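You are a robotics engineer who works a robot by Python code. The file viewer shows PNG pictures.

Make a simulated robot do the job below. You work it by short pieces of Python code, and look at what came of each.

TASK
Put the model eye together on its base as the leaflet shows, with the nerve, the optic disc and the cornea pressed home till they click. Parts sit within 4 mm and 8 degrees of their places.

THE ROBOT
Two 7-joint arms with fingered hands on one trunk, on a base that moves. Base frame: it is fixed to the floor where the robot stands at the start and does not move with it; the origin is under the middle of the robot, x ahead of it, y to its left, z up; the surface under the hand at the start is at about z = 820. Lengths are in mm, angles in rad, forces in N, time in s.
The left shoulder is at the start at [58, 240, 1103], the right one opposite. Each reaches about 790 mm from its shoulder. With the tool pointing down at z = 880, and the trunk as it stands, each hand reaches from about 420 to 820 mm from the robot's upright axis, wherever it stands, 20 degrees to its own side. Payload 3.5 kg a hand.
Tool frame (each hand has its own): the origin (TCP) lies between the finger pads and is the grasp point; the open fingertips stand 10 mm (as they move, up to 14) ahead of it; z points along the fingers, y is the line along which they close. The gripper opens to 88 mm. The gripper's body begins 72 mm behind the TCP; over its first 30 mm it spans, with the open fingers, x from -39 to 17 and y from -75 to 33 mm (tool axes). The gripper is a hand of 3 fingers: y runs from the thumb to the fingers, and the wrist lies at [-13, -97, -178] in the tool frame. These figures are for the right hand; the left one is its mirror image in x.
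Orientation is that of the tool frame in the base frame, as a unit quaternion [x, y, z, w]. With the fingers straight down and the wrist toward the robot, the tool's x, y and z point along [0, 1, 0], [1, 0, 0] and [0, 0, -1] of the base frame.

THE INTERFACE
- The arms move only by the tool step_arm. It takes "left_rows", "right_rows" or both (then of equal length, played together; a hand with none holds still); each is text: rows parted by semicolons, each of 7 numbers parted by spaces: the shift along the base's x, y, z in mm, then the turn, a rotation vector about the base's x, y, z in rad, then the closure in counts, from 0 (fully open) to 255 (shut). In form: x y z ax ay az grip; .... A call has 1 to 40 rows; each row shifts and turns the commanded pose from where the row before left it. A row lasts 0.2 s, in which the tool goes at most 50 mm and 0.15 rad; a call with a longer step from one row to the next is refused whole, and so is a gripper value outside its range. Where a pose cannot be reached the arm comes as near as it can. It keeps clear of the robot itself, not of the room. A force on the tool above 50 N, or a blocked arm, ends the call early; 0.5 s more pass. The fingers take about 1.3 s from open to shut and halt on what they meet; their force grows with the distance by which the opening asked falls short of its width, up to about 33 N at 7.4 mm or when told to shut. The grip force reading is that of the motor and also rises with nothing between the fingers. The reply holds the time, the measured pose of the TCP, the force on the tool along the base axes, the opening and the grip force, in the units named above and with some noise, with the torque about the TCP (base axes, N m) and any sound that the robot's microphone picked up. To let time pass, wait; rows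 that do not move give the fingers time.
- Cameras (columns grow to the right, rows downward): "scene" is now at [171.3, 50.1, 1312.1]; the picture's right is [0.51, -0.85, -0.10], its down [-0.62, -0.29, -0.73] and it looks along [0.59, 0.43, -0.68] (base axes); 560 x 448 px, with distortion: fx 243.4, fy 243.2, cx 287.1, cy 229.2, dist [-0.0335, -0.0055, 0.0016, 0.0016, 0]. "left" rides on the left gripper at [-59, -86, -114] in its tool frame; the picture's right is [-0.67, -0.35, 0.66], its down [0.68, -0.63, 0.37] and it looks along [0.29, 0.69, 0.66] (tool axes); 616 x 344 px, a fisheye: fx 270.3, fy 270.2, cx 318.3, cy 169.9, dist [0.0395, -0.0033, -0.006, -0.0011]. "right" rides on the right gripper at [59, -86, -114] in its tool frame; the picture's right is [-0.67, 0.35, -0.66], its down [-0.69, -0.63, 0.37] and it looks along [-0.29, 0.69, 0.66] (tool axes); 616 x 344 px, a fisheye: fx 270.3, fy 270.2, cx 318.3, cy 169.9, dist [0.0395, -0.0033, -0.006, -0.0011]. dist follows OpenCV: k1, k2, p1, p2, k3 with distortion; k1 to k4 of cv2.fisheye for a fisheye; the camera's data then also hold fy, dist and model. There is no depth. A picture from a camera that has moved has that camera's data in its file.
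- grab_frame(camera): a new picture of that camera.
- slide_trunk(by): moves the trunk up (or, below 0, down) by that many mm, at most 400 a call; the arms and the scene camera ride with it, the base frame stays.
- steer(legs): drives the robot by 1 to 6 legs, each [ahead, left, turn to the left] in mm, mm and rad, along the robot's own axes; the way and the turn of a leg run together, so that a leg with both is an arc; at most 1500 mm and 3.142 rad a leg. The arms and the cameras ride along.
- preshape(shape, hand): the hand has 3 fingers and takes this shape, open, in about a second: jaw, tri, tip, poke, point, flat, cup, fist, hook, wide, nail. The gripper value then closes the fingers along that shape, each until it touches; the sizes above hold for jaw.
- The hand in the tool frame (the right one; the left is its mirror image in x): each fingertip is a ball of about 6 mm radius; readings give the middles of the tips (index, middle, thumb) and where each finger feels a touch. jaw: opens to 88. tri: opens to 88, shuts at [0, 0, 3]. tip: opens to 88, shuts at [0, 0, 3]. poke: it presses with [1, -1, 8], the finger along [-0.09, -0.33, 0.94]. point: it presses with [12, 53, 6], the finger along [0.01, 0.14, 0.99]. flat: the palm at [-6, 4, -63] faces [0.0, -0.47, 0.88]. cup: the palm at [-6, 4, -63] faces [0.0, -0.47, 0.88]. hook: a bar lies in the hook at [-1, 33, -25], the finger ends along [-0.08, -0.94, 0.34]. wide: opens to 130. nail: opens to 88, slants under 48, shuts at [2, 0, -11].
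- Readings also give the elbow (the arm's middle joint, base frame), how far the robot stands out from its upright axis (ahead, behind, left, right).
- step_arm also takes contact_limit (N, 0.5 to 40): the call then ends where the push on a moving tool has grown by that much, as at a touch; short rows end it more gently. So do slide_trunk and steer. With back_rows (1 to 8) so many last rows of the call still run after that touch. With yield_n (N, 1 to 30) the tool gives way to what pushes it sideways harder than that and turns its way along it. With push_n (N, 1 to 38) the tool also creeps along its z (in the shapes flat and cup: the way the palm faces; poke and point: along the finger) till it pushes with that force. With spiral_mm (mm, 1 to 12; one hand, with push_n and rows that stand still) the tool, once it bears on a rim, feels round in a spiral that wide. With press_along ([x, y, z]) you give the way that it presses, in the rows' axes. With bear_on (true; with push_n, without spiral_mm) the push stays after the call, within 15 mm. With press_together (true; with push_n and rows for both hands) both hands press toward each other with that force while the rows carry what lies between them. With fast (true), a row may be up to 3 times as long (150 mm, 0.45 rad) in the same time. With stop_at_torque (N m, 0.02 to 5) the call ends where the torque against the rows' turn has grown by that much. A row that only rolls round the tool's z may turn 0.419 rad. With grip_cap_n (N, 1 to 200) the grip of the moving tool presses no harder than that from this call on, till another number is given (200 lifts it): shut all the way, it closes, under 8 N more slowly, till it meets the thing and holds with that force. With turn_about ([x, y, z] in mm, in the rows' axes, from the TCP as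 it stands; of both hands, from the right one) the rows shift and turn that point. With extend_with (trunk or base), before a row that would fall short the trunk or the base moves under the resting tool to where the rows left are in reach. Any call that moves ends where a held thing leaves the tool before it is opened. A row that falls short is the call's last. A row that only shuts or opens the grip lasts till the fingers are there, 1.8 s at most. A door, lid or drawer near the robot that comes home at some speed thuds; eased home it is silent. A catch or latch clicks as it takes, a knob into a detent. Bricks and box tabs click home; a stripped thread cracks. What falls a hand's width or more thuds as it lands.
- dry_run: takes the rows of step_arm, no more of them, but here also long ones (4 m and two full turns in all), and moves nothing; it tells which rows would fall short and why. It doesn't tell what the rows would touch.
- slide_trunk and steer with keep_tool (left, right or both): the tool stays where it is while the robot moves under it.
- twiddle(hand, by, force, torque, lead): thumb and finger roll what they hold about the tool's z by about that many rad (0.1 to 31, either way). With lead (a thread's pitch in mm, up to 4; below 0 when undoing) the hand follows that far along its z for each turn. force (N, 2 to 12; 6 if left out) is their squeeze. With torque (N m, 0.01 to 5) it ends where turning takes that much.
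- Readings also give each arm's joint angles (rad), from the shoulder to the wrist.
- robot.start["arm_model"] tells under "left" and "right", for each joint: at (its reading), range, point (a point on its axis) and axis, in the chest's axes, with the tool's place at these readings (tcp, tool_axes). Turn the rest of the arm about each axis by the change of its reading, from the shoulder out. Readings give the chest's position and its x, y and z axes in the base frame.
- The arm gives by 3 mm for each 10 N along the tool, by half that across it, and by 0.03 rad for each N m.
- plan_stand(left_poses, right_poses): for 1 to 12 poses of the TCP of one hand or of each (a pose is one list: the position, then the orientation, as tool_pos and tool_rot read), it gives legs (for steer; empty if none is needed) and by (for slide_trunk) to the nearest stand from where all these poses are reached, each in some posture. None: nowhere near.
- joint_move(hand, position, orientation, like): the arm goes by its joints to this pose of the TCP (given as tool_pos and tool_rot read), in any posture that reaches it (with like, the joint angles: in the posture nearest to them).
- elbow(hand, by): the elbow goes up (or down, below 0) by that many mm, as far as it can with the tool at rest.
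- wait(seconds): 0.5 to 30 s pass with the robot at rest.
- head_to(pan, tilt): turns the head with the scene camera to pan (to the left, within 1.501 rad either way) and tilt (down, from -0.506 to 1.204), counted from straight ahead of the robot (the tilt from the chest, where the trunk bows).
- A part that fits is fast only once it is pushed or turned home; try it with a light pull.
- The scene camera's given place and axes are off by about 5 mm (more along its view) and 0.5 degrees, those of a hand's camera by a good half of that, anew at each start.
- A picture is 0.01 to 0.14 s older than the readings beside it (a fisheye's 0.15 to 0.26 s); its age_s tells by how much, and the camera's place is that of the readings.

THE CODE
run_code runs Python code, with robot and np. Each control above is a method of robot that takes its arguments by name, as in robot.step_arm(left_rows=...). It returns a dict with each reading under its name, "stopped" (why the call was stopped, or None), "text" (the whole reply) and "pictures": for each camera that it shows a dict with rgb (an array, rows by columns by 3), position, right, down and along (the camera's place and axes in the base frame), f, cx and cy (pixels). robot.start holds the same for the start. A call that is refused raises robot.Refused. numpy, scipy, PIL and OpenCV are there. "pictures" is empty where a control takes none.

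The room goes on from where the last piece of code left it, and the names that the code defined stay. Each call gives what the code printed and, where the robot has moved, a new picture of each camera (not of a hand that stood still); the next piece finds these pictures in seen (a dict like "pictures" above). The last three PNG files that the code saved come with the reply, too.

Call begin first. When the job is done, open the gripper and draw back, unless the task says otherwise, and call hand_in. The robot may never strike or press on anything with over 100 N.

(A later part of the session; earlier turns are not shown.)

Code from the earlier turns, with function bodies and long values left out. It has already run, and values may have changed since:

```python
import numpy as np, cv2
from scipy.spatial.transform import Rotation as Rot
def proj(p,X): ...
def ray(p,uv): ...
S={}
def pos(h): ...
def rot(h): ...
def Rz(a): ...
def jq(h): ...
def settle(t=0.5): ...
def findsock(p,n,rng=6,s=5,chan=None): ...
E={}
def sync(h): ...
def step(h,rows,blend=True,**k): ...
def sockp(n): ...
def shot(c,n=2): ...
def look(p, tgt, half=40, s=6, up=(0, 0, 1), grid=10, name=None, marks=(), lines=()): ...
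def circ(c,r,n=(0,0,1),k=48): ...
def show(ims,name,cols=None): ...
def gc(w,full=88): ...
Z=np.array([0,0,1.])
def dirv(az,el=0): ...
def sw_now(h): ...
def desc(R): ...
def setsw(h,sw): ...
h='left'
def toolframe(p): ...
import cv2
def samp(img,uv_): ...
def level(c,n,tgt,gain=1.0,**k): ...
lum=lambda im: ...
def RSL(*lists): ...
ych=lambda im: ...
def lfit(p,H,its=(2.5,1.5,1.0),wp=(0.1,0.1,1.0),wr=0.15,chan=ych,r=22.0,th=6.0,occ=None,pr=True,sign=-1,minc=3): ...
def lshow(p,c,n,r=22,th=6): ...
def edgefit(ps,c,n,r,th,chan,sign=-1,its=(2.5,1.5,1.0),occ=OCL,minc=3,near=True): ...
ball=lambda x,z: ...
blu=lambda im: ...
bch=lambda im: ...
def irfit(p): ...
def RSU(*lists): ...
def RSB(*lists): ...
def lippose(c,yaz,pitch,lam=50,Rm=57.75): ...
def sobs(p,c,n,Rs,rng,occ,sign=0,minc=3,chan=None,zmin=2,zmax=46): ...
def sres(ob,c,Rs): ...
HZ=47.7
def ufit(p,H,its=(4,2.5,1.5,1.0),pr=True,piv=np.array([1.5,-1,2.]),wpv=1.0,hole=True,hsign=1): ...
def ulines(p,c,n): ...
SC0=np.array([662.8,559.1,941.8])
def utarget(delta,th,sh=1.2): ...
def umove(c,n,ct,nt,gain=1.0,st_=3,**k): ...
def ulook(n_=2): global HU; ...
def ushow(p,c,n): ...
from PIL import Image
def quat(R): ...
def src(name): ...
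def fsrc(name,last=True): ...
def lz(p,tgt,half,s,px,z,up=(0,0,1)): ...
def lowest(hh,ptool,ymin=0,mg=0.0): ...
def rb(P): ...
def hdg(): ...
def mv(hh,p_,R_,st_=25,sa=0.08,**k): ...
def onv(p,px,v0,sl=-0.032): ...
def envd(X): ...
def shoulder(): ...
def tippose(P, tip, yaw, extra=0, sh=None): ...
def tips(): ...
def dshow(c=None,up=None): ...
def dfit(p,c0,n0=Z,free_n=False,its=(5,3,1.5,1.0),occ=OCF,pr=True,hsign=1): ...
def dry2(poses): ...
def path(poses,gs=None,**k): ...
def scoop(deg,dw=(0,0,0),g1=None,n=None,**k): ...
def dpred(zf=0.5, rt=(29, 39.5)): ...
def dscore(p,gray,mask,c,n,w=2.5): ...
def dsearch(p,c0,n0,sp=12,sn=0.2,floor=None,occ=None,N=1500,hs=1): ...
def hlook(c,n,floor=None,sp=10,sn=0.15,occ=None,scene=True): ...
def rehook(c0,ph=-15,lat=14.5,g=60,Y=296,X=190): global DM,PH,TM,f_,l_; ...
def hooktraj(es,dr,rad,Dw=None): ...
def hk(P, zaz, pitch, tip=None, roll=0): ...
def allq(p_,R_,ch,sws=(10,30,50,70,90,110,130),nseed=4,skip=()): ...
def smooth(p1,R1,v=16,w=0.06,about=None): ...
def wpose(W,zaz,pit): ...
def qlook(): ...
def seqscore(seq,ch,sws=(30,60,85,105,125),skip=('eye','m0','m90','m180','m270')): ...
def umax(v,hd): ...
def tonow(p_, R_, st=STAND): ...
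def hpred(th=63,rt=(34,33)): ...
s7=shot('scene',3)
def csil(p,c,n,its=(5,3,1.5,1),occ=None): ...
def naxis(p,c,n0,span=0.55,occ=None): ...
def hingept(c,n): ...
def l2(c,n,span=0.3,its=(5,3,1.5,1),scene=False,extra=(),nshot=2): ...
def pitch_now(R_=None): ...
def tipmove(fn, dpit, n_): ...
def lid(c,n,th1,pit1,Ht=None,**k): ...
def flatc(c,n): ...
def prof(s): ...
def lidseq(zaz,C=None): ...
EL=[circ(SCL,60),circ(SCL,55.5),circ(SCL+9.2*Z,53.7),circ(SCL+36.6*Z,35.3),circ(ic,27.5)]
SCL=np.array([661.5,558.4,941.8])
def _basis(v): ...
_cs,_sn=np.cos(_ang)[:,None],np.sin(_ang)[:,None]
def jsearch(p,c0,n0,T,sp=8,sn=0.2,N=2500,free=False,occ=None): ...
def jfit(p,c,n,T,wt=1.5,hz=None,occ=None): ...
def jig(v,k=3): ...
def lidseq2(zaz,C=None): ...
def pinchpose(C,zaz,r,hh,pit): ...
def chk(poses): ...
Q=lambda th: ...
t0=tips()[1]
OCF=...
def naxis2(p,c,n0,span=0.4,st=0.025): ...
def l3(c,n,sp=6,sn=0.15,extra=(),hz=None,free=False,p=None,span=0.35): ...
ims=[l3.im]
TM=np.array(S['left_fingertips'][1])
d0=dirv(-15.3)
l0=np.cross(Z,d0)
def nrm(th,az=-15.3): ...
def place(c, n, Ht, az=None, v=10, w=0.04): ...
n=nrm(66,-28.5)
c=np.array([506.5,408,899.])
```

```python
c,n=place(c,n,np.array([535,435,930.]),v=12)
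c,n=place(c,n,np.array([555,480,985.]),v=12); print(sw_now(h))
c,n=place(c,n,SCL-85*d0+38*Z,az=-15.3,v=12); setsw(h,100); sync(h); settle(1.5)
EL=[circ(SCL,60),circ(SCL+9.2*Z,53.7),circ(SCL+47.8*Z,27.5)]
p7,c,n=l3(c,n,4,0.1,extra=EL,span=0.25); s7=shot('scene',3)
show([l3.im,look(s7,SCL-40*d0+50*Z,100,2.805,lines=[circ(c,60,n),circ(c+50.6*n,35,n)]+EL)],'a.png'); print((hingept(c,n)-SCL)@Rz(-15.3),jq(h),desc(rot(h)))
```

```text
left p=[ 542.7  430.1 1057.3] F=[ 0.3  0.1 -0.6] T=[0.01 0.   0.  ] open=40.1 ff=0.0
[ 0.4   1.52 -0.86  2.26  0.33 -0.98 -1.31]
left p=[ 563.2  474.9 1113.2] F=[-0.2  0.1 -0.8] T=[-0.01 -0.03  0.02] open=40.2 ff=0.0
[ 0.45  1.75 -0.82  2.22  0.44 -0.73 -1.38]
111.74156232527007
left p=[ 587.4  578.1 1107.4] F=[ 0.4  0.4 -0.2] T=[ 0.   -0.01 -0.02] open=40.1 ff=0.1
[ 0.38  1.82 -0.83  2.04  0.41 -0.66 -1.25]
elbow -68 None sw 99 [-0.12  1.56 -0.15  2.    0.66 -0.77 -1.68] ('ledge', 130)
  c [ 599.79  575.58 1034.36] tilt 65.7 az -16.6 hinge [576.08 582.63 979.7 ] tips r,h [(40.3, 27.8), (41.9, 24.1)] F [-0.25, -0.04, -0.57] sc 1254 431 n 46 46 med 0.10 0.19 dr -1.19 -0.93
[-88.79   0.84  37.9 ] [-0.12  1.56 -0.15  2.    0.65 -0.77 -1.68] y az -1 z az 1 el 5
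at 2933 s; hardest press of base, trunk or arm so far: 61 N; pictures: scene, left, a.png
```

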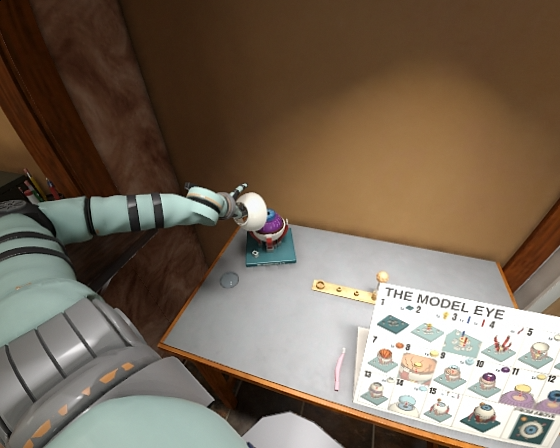

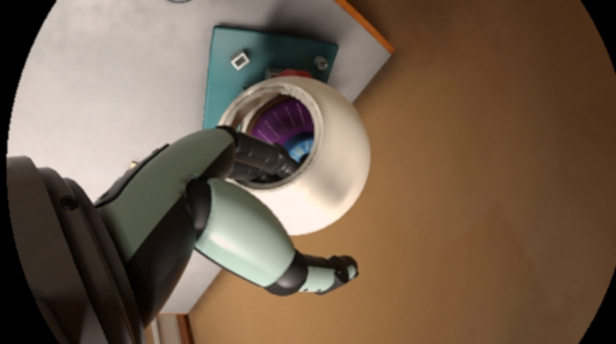

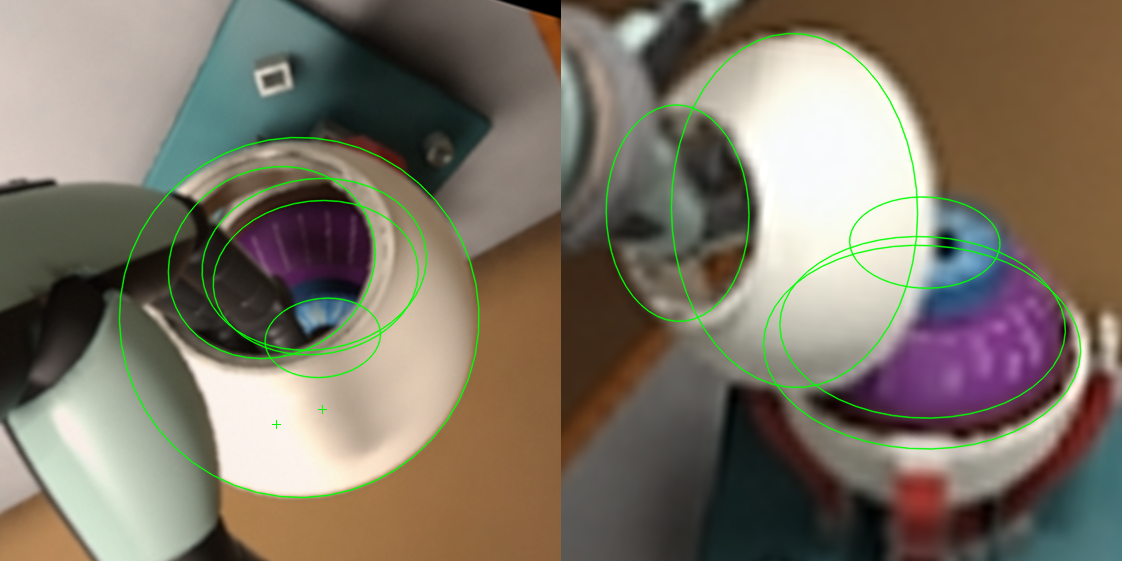

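```python
print(fsrc('scenecal'))
def anchor(s,X,Xobs):
    # turn the camera a little so that model point X falls where Xobs projects now
    a=np.array(Xobs)-s['position']; b=np.array(X)-s['position']; w=np.cross(a/np.linalg.norm(a),b/np.linalg.norm(b)); Rw=Rot.from_rotvec(w).as_matrix(); q=dict(s)
    for k in('right','down','along'): q[k]=Rw@np.array(s[k])
    return q
s7=shot('scene',5)
off=SCL-SC0; f=findsock(s7,'p2',8); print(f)
o=np.array(s7['position']); Xo=o+ray(s7,f[0])*np.linalg.norm(sockp('p2')-o); s8=anchor(s7,sockp('p2')+off,Xo)
show([look(s8,SCL-30*d0+35*Z,110,3.8,lines=[circ(c,60,n),circ(c+50.6*n,35,n),circ(SCL,60),circ(SCL+47.8*Z,27.5)]),look(p7,c+20*n,65,6.43,up=rot(h)[:,1],lines=[circ(c,55.5,n),circ(c+HZ*n,29.1,n)])],'a.png')
```

```text
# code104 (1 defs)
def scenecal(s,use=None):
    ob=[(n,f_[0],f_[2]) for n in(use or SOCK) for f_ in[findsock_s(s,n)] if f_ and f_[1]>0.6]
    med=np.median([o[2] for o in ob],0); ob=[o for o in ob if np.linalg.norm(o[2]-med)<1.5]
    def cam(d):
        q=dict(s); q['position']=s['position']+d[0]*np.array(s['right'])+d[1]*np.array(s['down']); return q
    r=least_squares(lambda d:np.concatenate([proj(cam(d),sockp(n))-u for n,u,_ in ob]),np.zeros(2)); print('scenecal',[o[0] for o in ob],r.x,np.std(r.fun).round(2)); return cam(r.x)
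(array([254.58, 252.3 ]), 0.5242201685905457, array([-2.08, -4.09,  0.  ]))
at 2934 s; hardest press of base, trunk or arm so far: 61 N; pictures: scene, a.png
```

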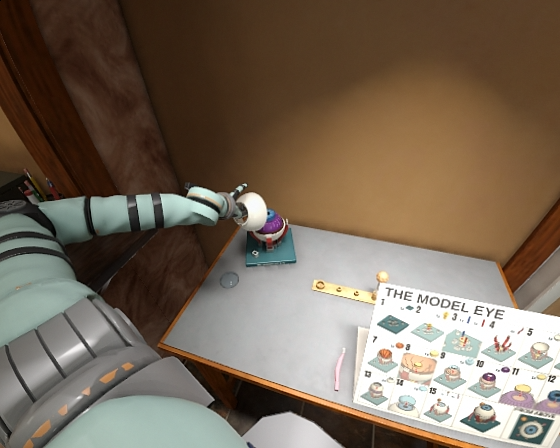

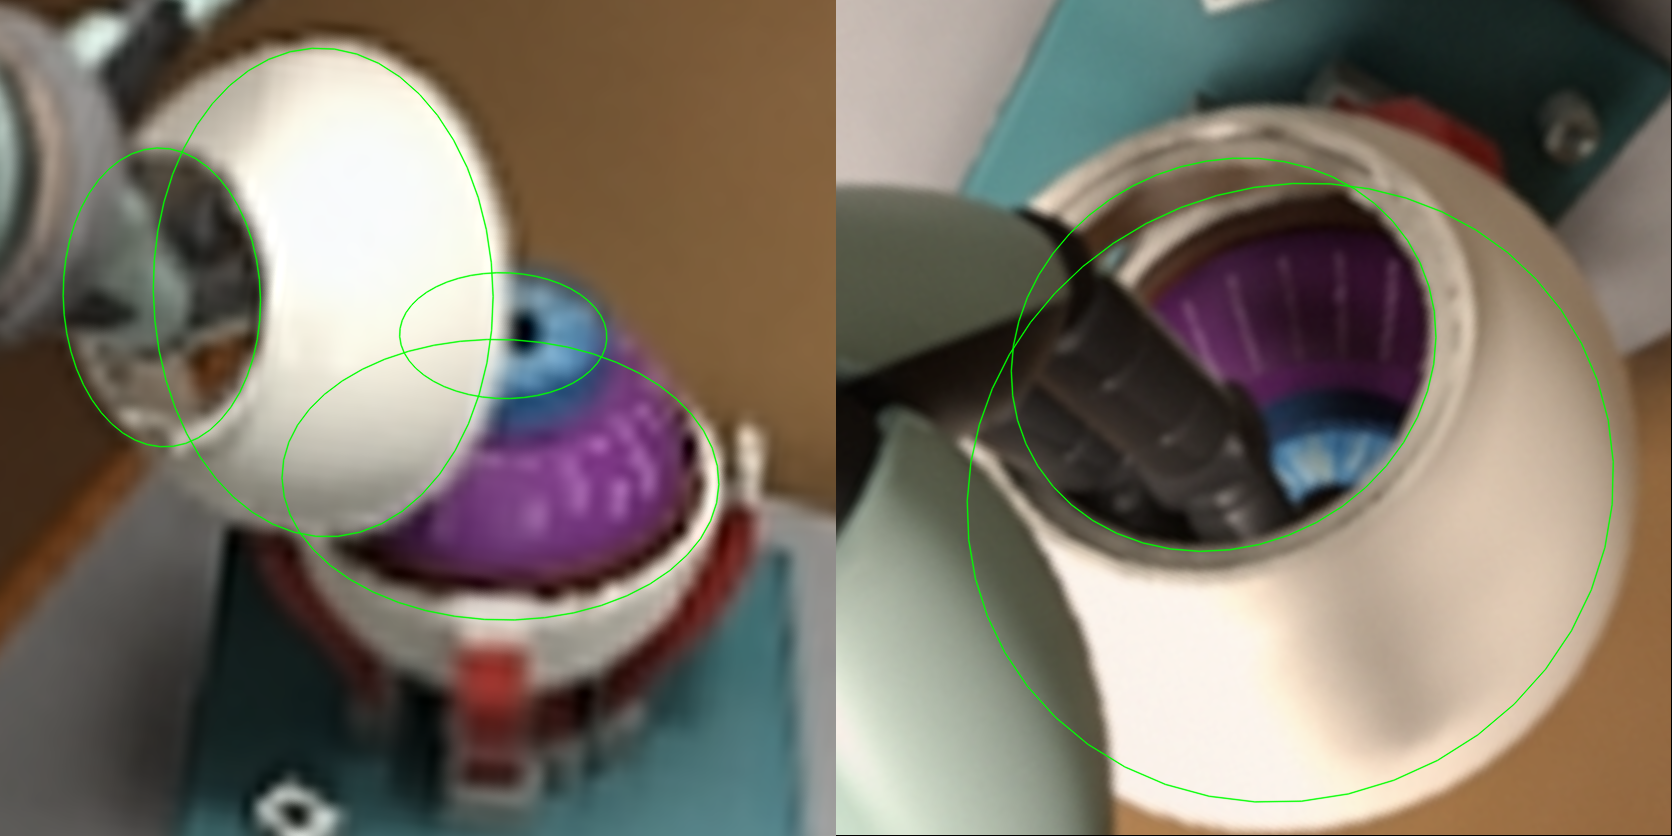

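```python
def eyeshow(p,c,n):
    s=shot('scene',3); s=dict(s); s.update({k:s8[k] for k in('right','down','along','position')})
    return [look(p,c+20*n,68,4.1,up=rot(h)[:,1],lines=[circ(c,55.5,n),circ(c+HZ*n,29.1,n),circ(SCL,60)]+ulines(p,c,n)[:1]),look(s,SCL-15*d0+35*Z,85,3.28,lines=[circ(c,60,n),circ(SCL,60)])]
def rep(c,n): print('   hinge (d,l,z)',(hingept(c,n)-SCL)@Rz(-15.3),'r %.1f'%np.linalg.norm((hingept(c,n)-SCL)[:2]),'closes at',(flatc(c,n)-SCL)[:2]@Rz(-15.3)[:2,:2],'tip',(tips()[1]-SCL)@Rz(-15.3),'pitch %.0f'%pitch_now(),jq(h))
c,n=place(c,n,SCL-64*d0+18*Z,az=-15.3,v=4); settle(1); p7,c,n=l3(c,n,2.5,0.05,span=0.15); rep(c,n); ims=eyeshow(p7,c,n)
c,n=place(c,n,SCL-58*d0+6*Z,az=-15.3,v=2.5); settle(1); p7,c,n=l3(c,n,2.5,0.05,span=0.15); rep(c,n); ims2=eyeshow(p7,c,n)
def grid(rows,name='a.png'):
    hh=min(i.shape[0] for r in rows for i in r); ww=min(i.shape[1] for r in rows for i in r); Image.fromarray(np.vstack([np.hstack([i[:hh,:ww] for i in r]) for r in rows])).save(name)
grid([ims,ims2])
```

```text
left p=[ 611.6  570.  1087. ] F=[-0.5  0.1 -0.8] T=[ 0.02  0.03 -0.01] open=40.4 ff=0.0
[ 0.06  1.44 -0.28  1.92  0.65 -0.84 -1.73]
  c [ 622.89  567.72 1014.11] tilt 66.0 az -15.4 hinge [599.33 574.19 959.31] tips r,h [(39.8, 27.2), (41.7, 23.1)] F [0.24, -0.41, -0.77] sc 1136 464 n 40 46 med 0.20 0.12 dr -1.19 -0.84
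   hinge (d,l,z) [-64.13  -1.17  17.51] r 64.1 closes at [-4.13 -1.24] tip [-44.17  -9.21 119.12] pitch -95 [ 0.06  1.44 -0.28  1.92  0.65 -0.84 -1.73]
left p=[ 619.3  570.1 1076.2] F=[ 0.3  0.1 -0.9] T=[-0.02  0.01 -0.03] open=40.3 ff=0.0
[ 0.09  1.4  -0.31  1.88  0.63 -0.83 -1.75]
  c [ 629.92  567.91 1002.76] tilt 65.5 az -15.4 hinge [605.92 574.51 948.17] tips r,h [(40.3, 27.2), (42.3, 23.0)] F [-0.31, -0.13, -0.43] sc 1136 518 n 45 46 med 0.33 0.11 dr -1.43 -1.45
   hinge (d,l,z) [-57.86   0.88   6.37] r 57.9 closes at [2.14 0.8 ] tip [-36.69  -7.04 108.34] pitch -95 [ 0.09  1.4  -0.31  1.88  0.63 -0.83 -1.75]
at 2942 s; hardest press of base, trunk or arm so far: 61 N; pictures: scene, left, a.png
```

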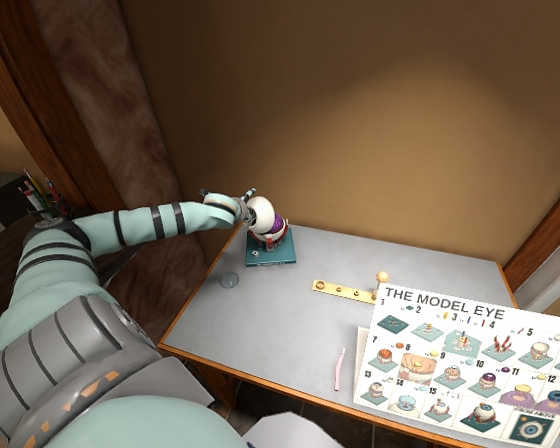

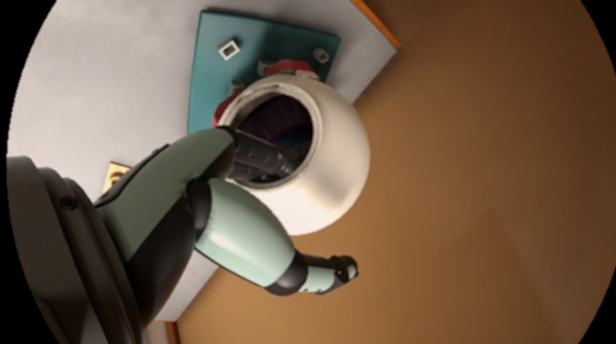

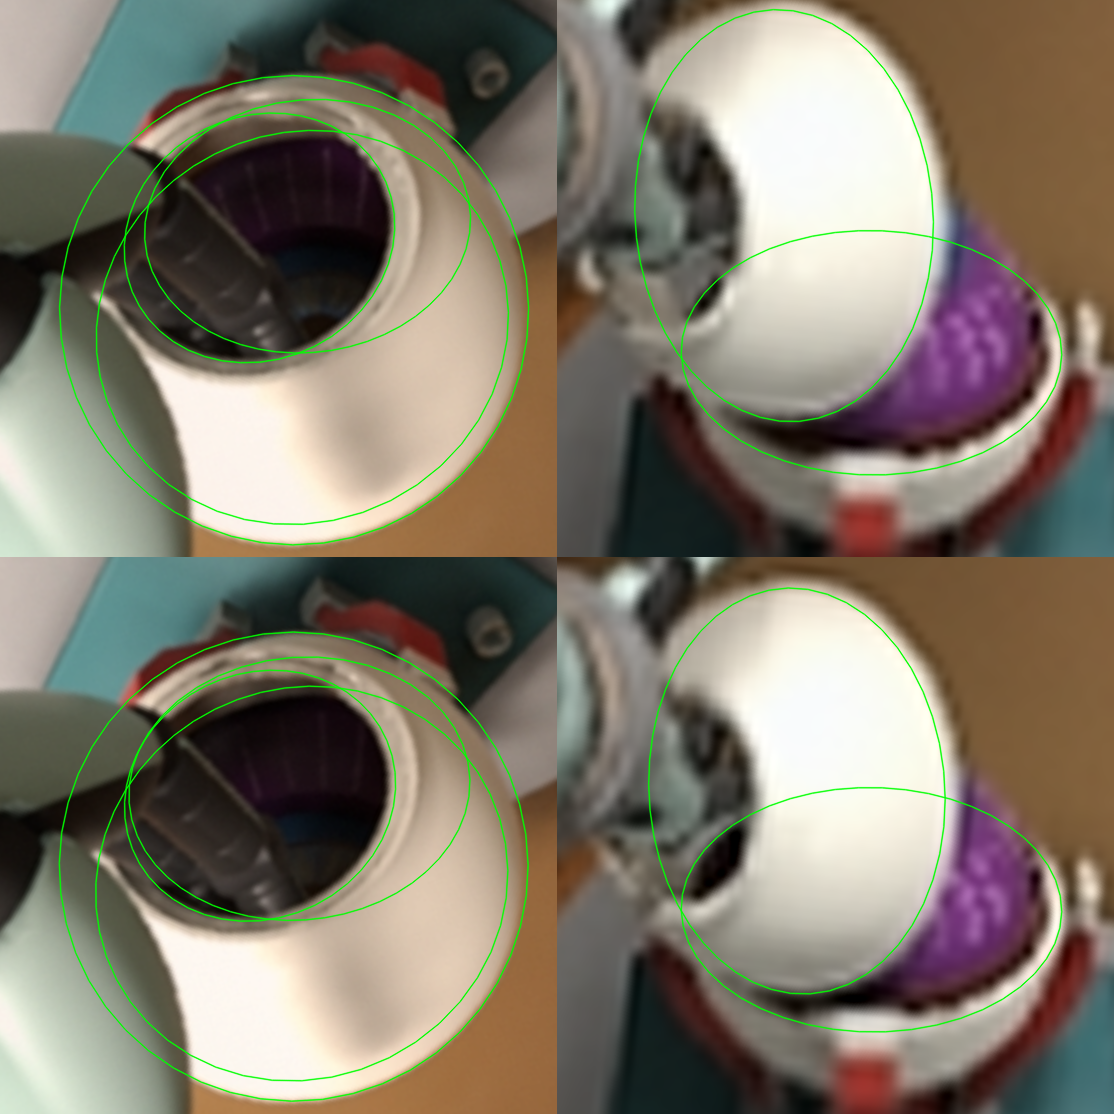

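```python
path(smooth(E[h][0]-5*Z,E[h][1],v=1.5)); c=c-5*Z
c,n=lid(c,n,52,-88,SCL-58*d0); settle(0.5); p7,c,n=l3(c,n,3,0.08,span=0.2); rep(c,n); ims=eyeshow(p7,c,n); grid([ims])
```

```text
left p=[ 618.9  570.9 1071. ] F=[ 0.7 -0.1 -0.5] T=[-0.04 -0.04 -0.01] open=40.1 ff=0.2
[ 0.09  1.39 -0.32  1.87  0.61 -0.83 -1.75]
left p=[ 643.1  563.2 1062.9] F=[0.5 0.7 0.1] T=[-0.02 -0.01 -0.04] open=40.1 ff=0.0
[ 0.29  1.38 -0.46  1.77  0.85 -0.89 -1.9 ]
  c [640.3  563.54 988.77] tilt 52.9 az -13.0 hinge [605.05 571.67 940.9 ] tips r,h [(40.3, 27.0), (43.1, 21.5)] F [0.17, 0.29, -0.44] sc 1527 561 n 51 44 med 0.11 0.10 dr -0.69 -0.30
   hinge (d,l,z) [-57.95  -2.09  -0.9 ] r 58.0 closes at [2.   0.32] tip [-13.21  -9.02  93.59] pitch -88 [ 0.29  1.38 -0.46  1.77  0.85 -0.89 -1.89]
at 2947 s; hardest press of base, trunk or arm so far: 61 N; pictures: scene, left, a.png
```

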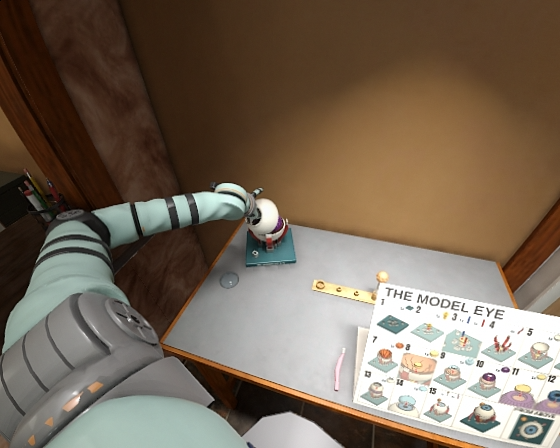

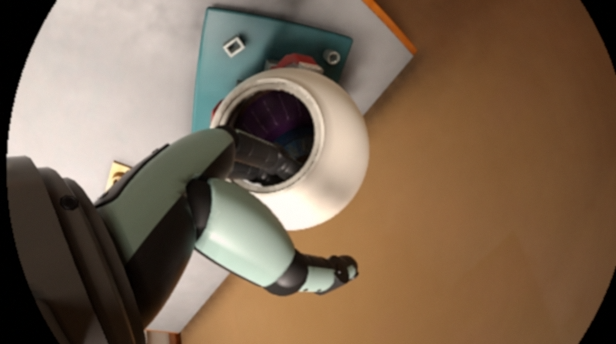

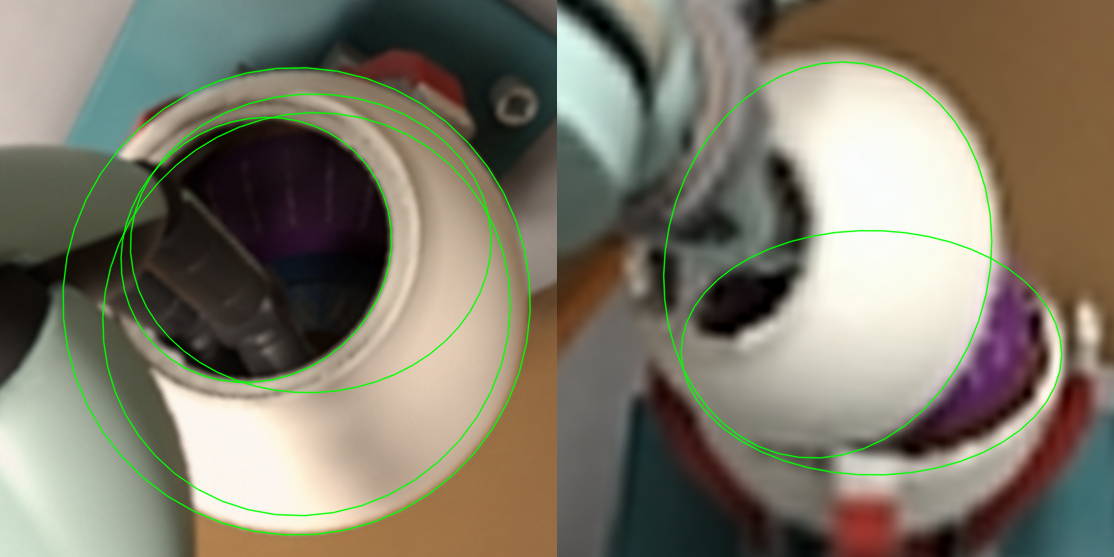

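```python
def lid2(c,n,th1,pol1,pit1,bias=1.3,gain=1.0,**k):
    d=-n*[1,1,0]; d/=np.linalg.norm(d); th=np.degrees(np.arccos(n[2])); ax=np.cross(n,Z); ax/=np.linalg.norm(ax); T=pos(h)+rot(h)@TM; Hn=hingept(c,n)
    Ht=SCL+bias*d0-60*d; Ht=Hn+gain*(Ht-Hn); v=T-c; pol=np.degrees(np.arccos(v@n/np.linalg.norm(v))); a2=np.cross(v,n); a2/=np.linalg.norm(a2); dpol=max(0,pol-pol1); dp=pit1-pitch_now()
    Q=lambda t:Rot.from_rotvec(ax*np.radians((th-th1)*t)).as_matrix(); V=lambda t:Rot.from_rotvec(a2*np.radians(dpol*t)).as_matrix()@v
    fn=lambda t:Hn+(Ht-Hn)*t+Q(t)@(c+V(t)-Hn)-T; print('   polar %.0f -> tip target'%pol,(T+fn(1)-SCL)@Rz(-15.3))
    P=tipmove(fn,dp,int(max(abs(dp)/1.5,abs(th-th1)/1.5,3))+2); path(P,**k); return Ht+Q(1)@(c-Hn),Q(1)@n
c,n=lid2(c,n,38,63,-79,gain=0.7); p7,c,n=l3(c,n,3,0.08,span=0.2); rep(c,n); ims=eyeshow(p7,c,n)
ok=abs(np.linalg.norm((hingept(c,n)-SCL)[:2])-58.7)<2.5 and abs(hingept(c,n)[2]-SCL[2])<3
if ok: c,n=lid2(c,n,28,58,-70,gain=0.7); p7,c,n=l3(c,n,3,0.08,span=0.2); rep(c,n)
grid([ims,eyeshow(p7,c,n)])
```

```text
polar 61 -> tip target [ 7.63 -7.59 81.18]
left p=[ 670.1  558.  1048.2] F=[-0.2  0.  -0.8] T=[0.   0.   0.02] open=40.4 ff=0.1
[ 0.49  1.32 -0.56  1.6   1.15 -1.02 -2.09]
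  c [651.68 560.1  978.32] tilt 35.1 az -9.3 hinge [603.23 568.01 943.82] tips r,h [(37.8, 27.3), (41.1, 25.9)] F [-0.29, 0.09, -1.09] sc 1403 416 n 74 41 med 0.20 0.00 dr -1.80 -0.94
   hinge (d,l,z) [-58.74  -6.11   2.02] r 59.1 closes at [0.93 0.19] tip [ 8.85 -7.53 80.83] pitch -79 [ 0.49  1.32 -0.56  1.6   1.15 -1.02 -2.09]
   polar 58 -> tip target [18.   -6.77 69.88]
left p=[ 682.   556.9 1036.3] F=[ 0.5 -0.1  0.4] T=[0.03 0.01 0.01] open=40.7 ff=0.1
[ 0.64  1.26 -0.62  1.45  1.37 -1.19 -2.21]
  c [657.22 556.84 968.17] tilt 36.9 az -7.3 hinge [609.61 562.95 932.16] tips r,h [(39.8, 23.9), (41.9, 21.3)] F [-0.18, 0.07, -0.54] sc 1483 252 n 37 29 med 0.18 0.25 dr -0.29 -0.64
   hinge (d,l,z) [-51.25  -9.3   -9.64] r 52.1 closes at [ 8.17 -0.97] tip [17.33 -6.52 68.22] pitch -70 [ 0.64  1.26 -0.62  1.45  1.37 -1.19 -2.21]
at 2953 s; hardest press of base, trunk or arm so far: 61 N; pictures: scene, left, a.png
```

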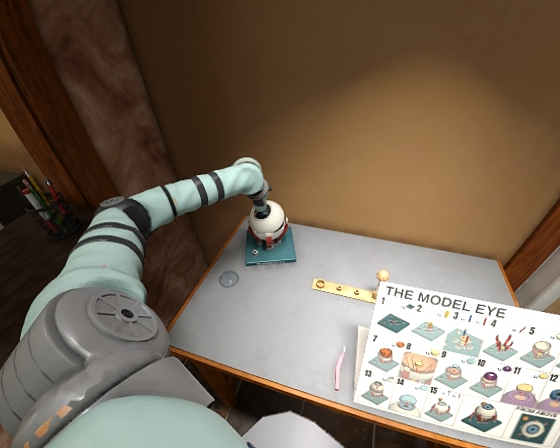

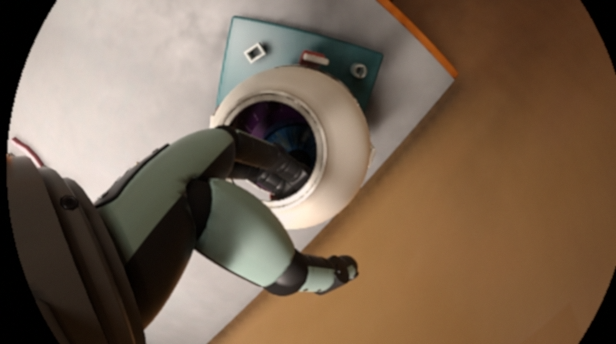

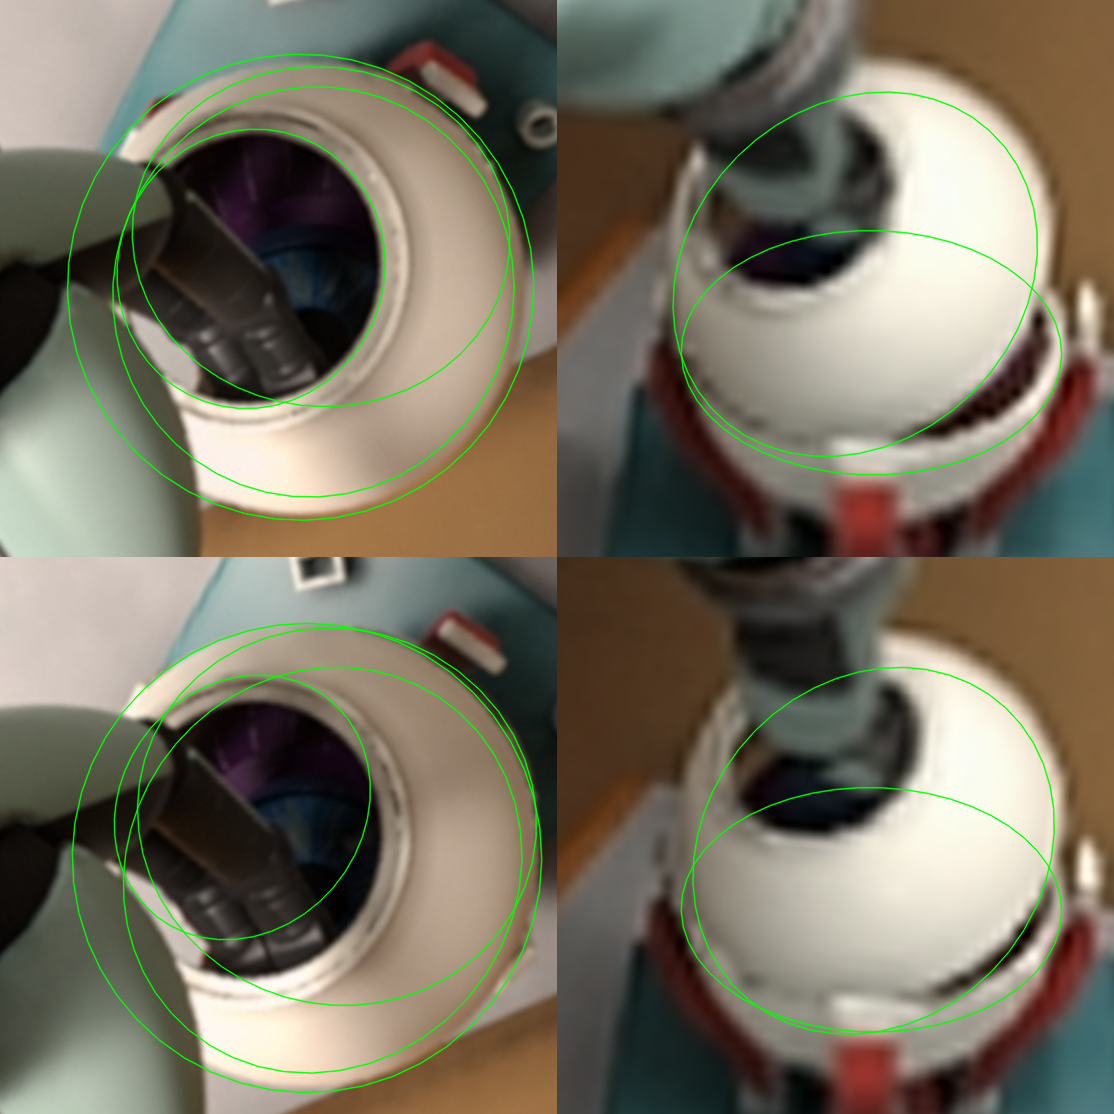

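```python
def l4(c,n,p=None,wt=0.7,hzw=True,sp=2.5,sn=0.08):
    p=shot('left',2) if p is None else p; T0,Rt=toolframe(p); T=T0+Rt@np.array(S['left_fingertips'][1])
    c,n,s_=dsearch(p,c,n,sp,sn,floor=SCL[2] if hzw else None,occ=OCF,N=800); c,n=jfit(p,c,n,T,wt,SCL[2] if hzw else None)
    t_=tips()[:2]; print('  c-SC',(c-SCL)@Rz(-15.3),'tilt %.1f az %.1f'%(np.degrees(np.arccos(n[2])),np.degrees(np.arctan2(-n[1],-n[0]))),'tips r,h',[(round(float(np.linalg.norm(np.cross(t-c,n))),1),round(float((t-c)@n),1)) for t in t_],'F',S['left_mean force'],'sc %.0f'%s_,jfit.txt); rep(c,n)
    return p,c,n
p7,c,n=l4(c,nrm(26,-8)); grid([eyeshow(p7,c,n)]); print(S.get('left_touch'))
```

```text
c-SC [-4.39 -2.23 26.45] tilt 26.2 az -8.1 tips r,h [(35.1, 30.4), (37.6, 28.3)] F [-0.02, -0.23, -0.49] sc 15 n 60 38 med 0.16 0.01 dr -0.95 -0.34
   hinge (d,l,z) [-57.81  -8.99  -0.01] r 58.5 closes at [ 1.71 -1.45] tip [17.01 -7.05 68.07] pitch -70 [ 0.64  1.26 -0.62  1.45  1.37 -1.19 -2.21]
[None, [9.7, 21.6, 1.8], None]
at 2954 s; hardest press of base, trunk or arm so far: 61 N; pictures: scene, a.png
```

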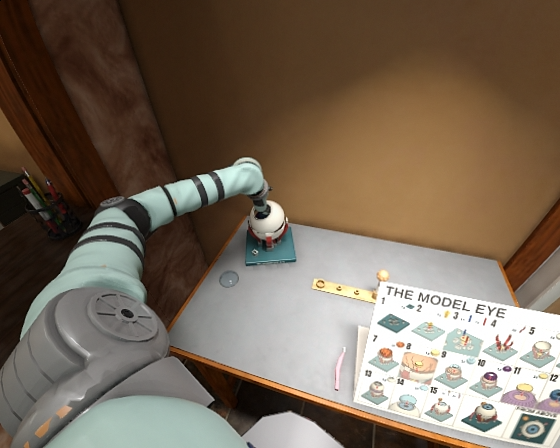

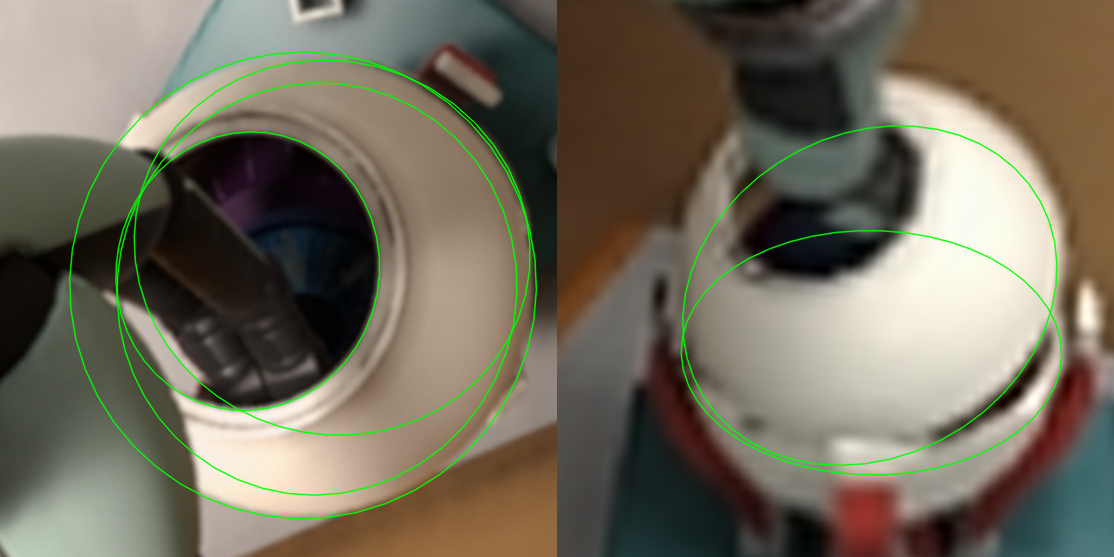

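```python
c,n=lid2(c,n,19.5,47,-57,gain=0.8); p7,c,n=l4(c,n); ims=eyeshow(p7,c,n)
fc=(flatc(c,n)-SCL)[:2]; ok=np.linalg.norm(fc)<3.2
if ok: c,n=lid2(c,n,14.5,41,-50,gain=0.8); p7,c,n=l4(c,n)
grid([ims,eyeshow(p7,c,n)]); print(S.get('left_touch'))
```

```text
polar 52 -> tip target [19.81 -4.46 61.66]
left p=[ 693.3  557.4 1028.1] F=[ 0.   0.7 -0.5] T=[ 0.03 -0.02  0.  ] open=40.6 ff=0.2
[ 0.82  1.16 -0.68  1.18  1.62 -1.47 -2.32]
  c-SC [ 0.17 -1.93 16.51] tilt 15.4 az -2.3 tips r,h [(31.8, 39.8), (33.5, 38.9)] F [-0.25, -0.2, -0.66] sc 15 n 32 29 med 0.10 0.12 dr 0.13 2.70
   hinge (d,l,z) [-56.21 -14.91   0.58] r 58.1 closes at [ 2.27 -1.45] tip [22.46 -5.05 62.67] pitch -57 [ 0.82  1.16 -0.68  1.18  1.62 -1.47 -2.32]
   polar 40 -> tip target [22.03 -3.43 61.16]
left p=[ 695.3  560.5 1024.5] F=[-0.6  0.  -0.1] T=[ 0.04 -0.05  0.  ] open=40.6 ff=0.0
[ 0.92  1.09 -0.7   1.01  1.72 -1.62 -2.37]
  c-SC [ 0.29  0.32 17.02] tilt 16.4 az -6.5 tips r,h [(30.4, 37.4), (33.1, 36.2)] F [0.06, 0.24, -0.66] sc 11 n 37 37 med 0.11 0.10 dr -0.94 -0.53
   hinge (d,l,z) [-56.6   -8.45   0.08] r 57.2 closes at [2.7  0.69] tip [21.96 -1.45 60.98] pitch -50 [ 0.92  1.09 -0.7   1.01  1.72 -1.62 -2.37]
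[None, [10.2, 20.9, 1.8], None]
at 2961 s; hardest press of base, trunk or arm so far: 61 N; pictures: scene, left, a.png
```

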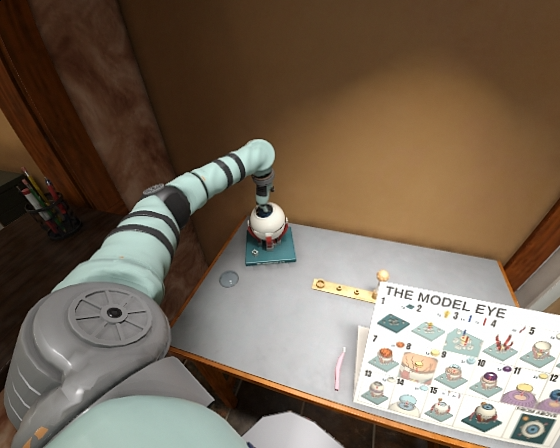

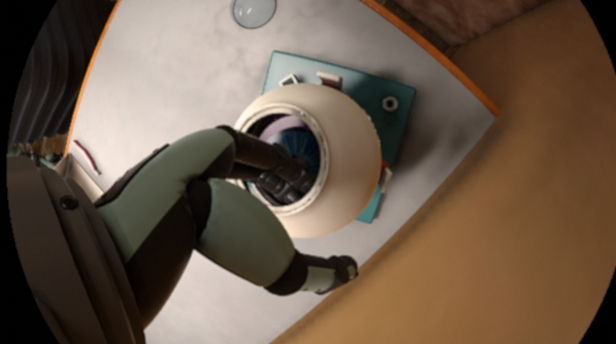

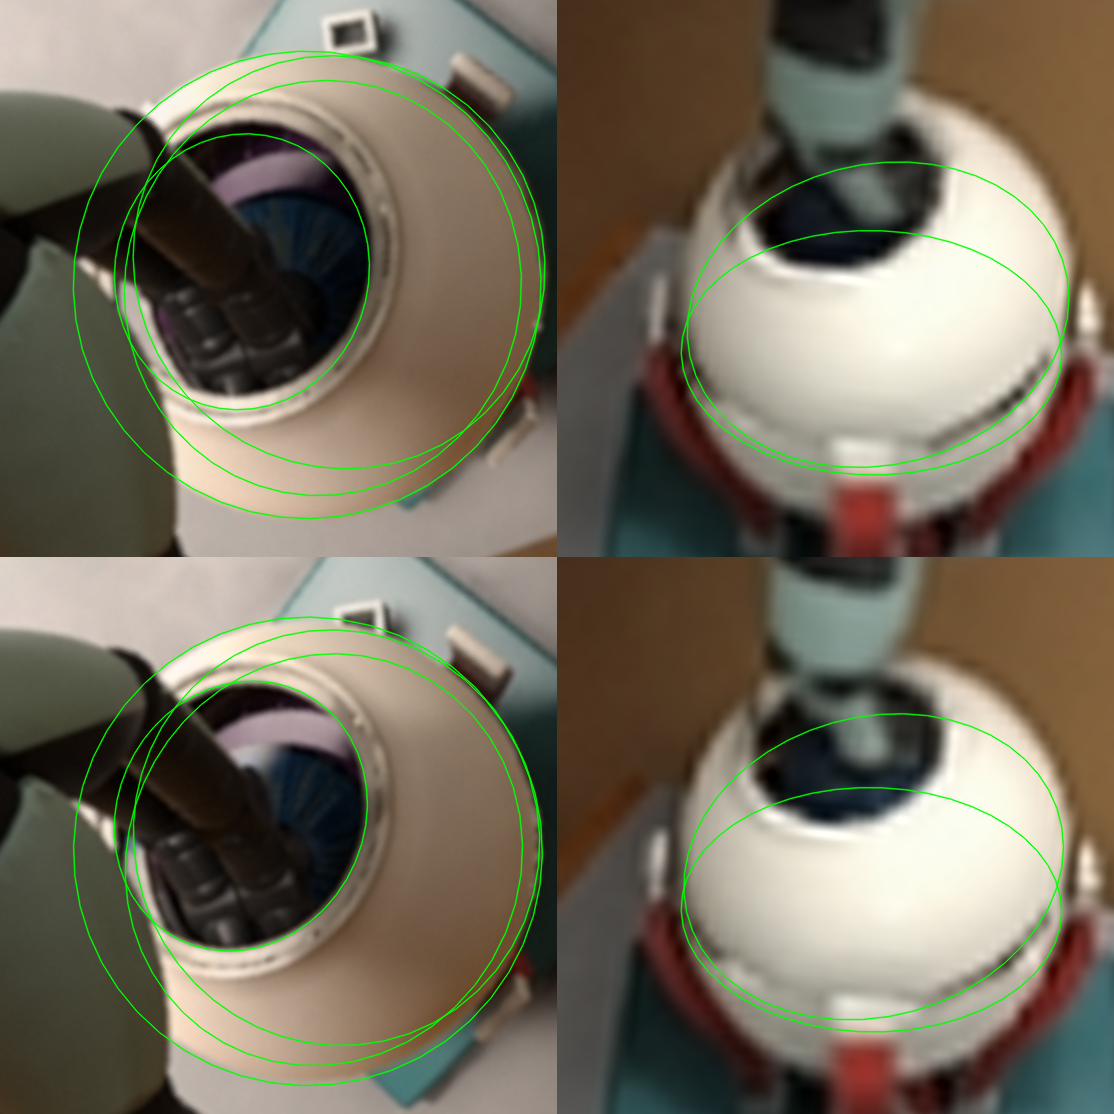

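```python
def tipto(x,y,z,pit=None,n_=6):
    T=pos(h)+rot(h)@TM; Tt=SCL+x*d0+y*l0+z*Z; sync(h); path(tipmove(lambda t:t*(Tt-T),0 if pit is None else pit-pitch_now(),n_))
tipto(20.5,-2.8,57,-47); p7,c,n=l4(c-3*Z,nrm(12.5,-7)); ims=eyeshow(p7,c,n)
grid([ims]); print(S.get('left_touch'))
```

```text
left p=[ 698.   559.1 1019.3] F=[ 0.4  1.3 -0.6] T=[ 0.01  0.04 -0.02] open=40.6 ff=0.1
[ 0.97  1.04 -0.72  0.89  1.75 -1.69 -2.4 ]
  c-SC [ 2.5  -0.8  14.65] tilt 14.1 az -8.0 tips r,h [(28.0, 36.8), (30.4, 36.4)] F [0.02, -0.03, -0.43] sc 10 n 31 35 med 0.12 0.11 dr -0.03 -0.16
   hinge (d,l,z) [-55.23  -8.17   0.05] r 55.8 closes at [ 4.29 -0.57] tip [23.23 -2.57 57.23] pitch -47 [ 0.97  1.04 -0.72  0.89  1.75 -1.69 -2.4 ]
[None, [10.6, 21.7, 0.4], None]
at 2964 s; hardest press of base, trunk or arm so far: 61 N; pictures: scene, left, a.png
```

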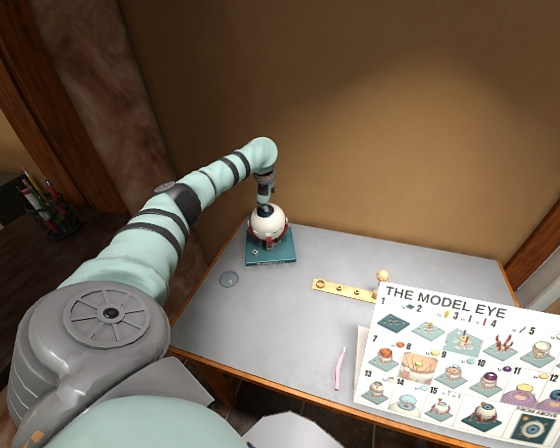

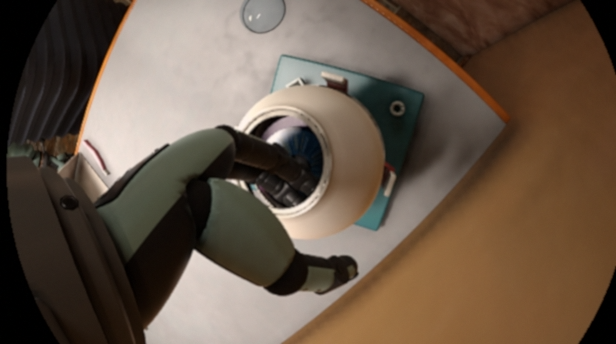

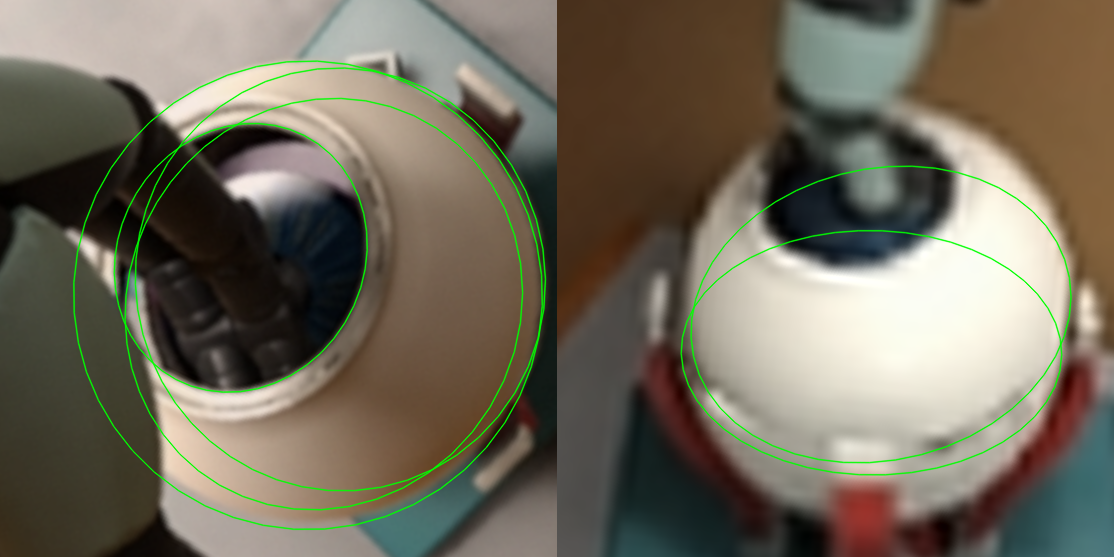

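```python
print(findsock(p7,'g',5))
path(tipmove(lambda t:t*(-4*d0-1.0*Z),0,5)); p7,c,n=l4(c-2*Z-2*d0,nrm(11.5,-7)); ims=eyeshow(p7,c,n); print(findsock(p7,'g',5))
grid([ims]); print(S.get('left_touch'))
```

```text
(array([397.02, 107.8 ]), 0.8491001129150391, array([-1.4 , -0.81,  0.  ]))
left p=[ 693.   559.  1019.4] F=[ 0.  -0.6  0.1] T=[ 0.02 -0.02  0.01] open=40.3 ff=0.0
[ 0.95  1.06 -0.72  0.92  1.76 -1.69 -2.38]
  c-SC [-1.85 -1.67 12.44] tilt 12.1 az -10.9 tips r,h [(26.6, 40.1), (28.3, 38.1)] F [-0.12, 0.04, -0.53] sc 10 n 39 35 med 0.08 0.05 dr -0.46 -0.04
   hinge (d,l,z) [-60.33  -6.14  -0.18] r 60.6 closes at [-0.51 -1.56] tip [17.77 -4.62 55.6 ] pitch -47 [ 0.95  1.06 -0.72  0.92  1.76 -1.69 -2.38]
(array([399.51, 110.87]), 0.7358430624008179, array([-1.67, -0.25,  0.  ]))
[None, [11.4, 21.1, 0.6], None]
at 2966 s; hardest press of base, trunk or arm so far: 61 N; pictures: scene, left, a.png
```

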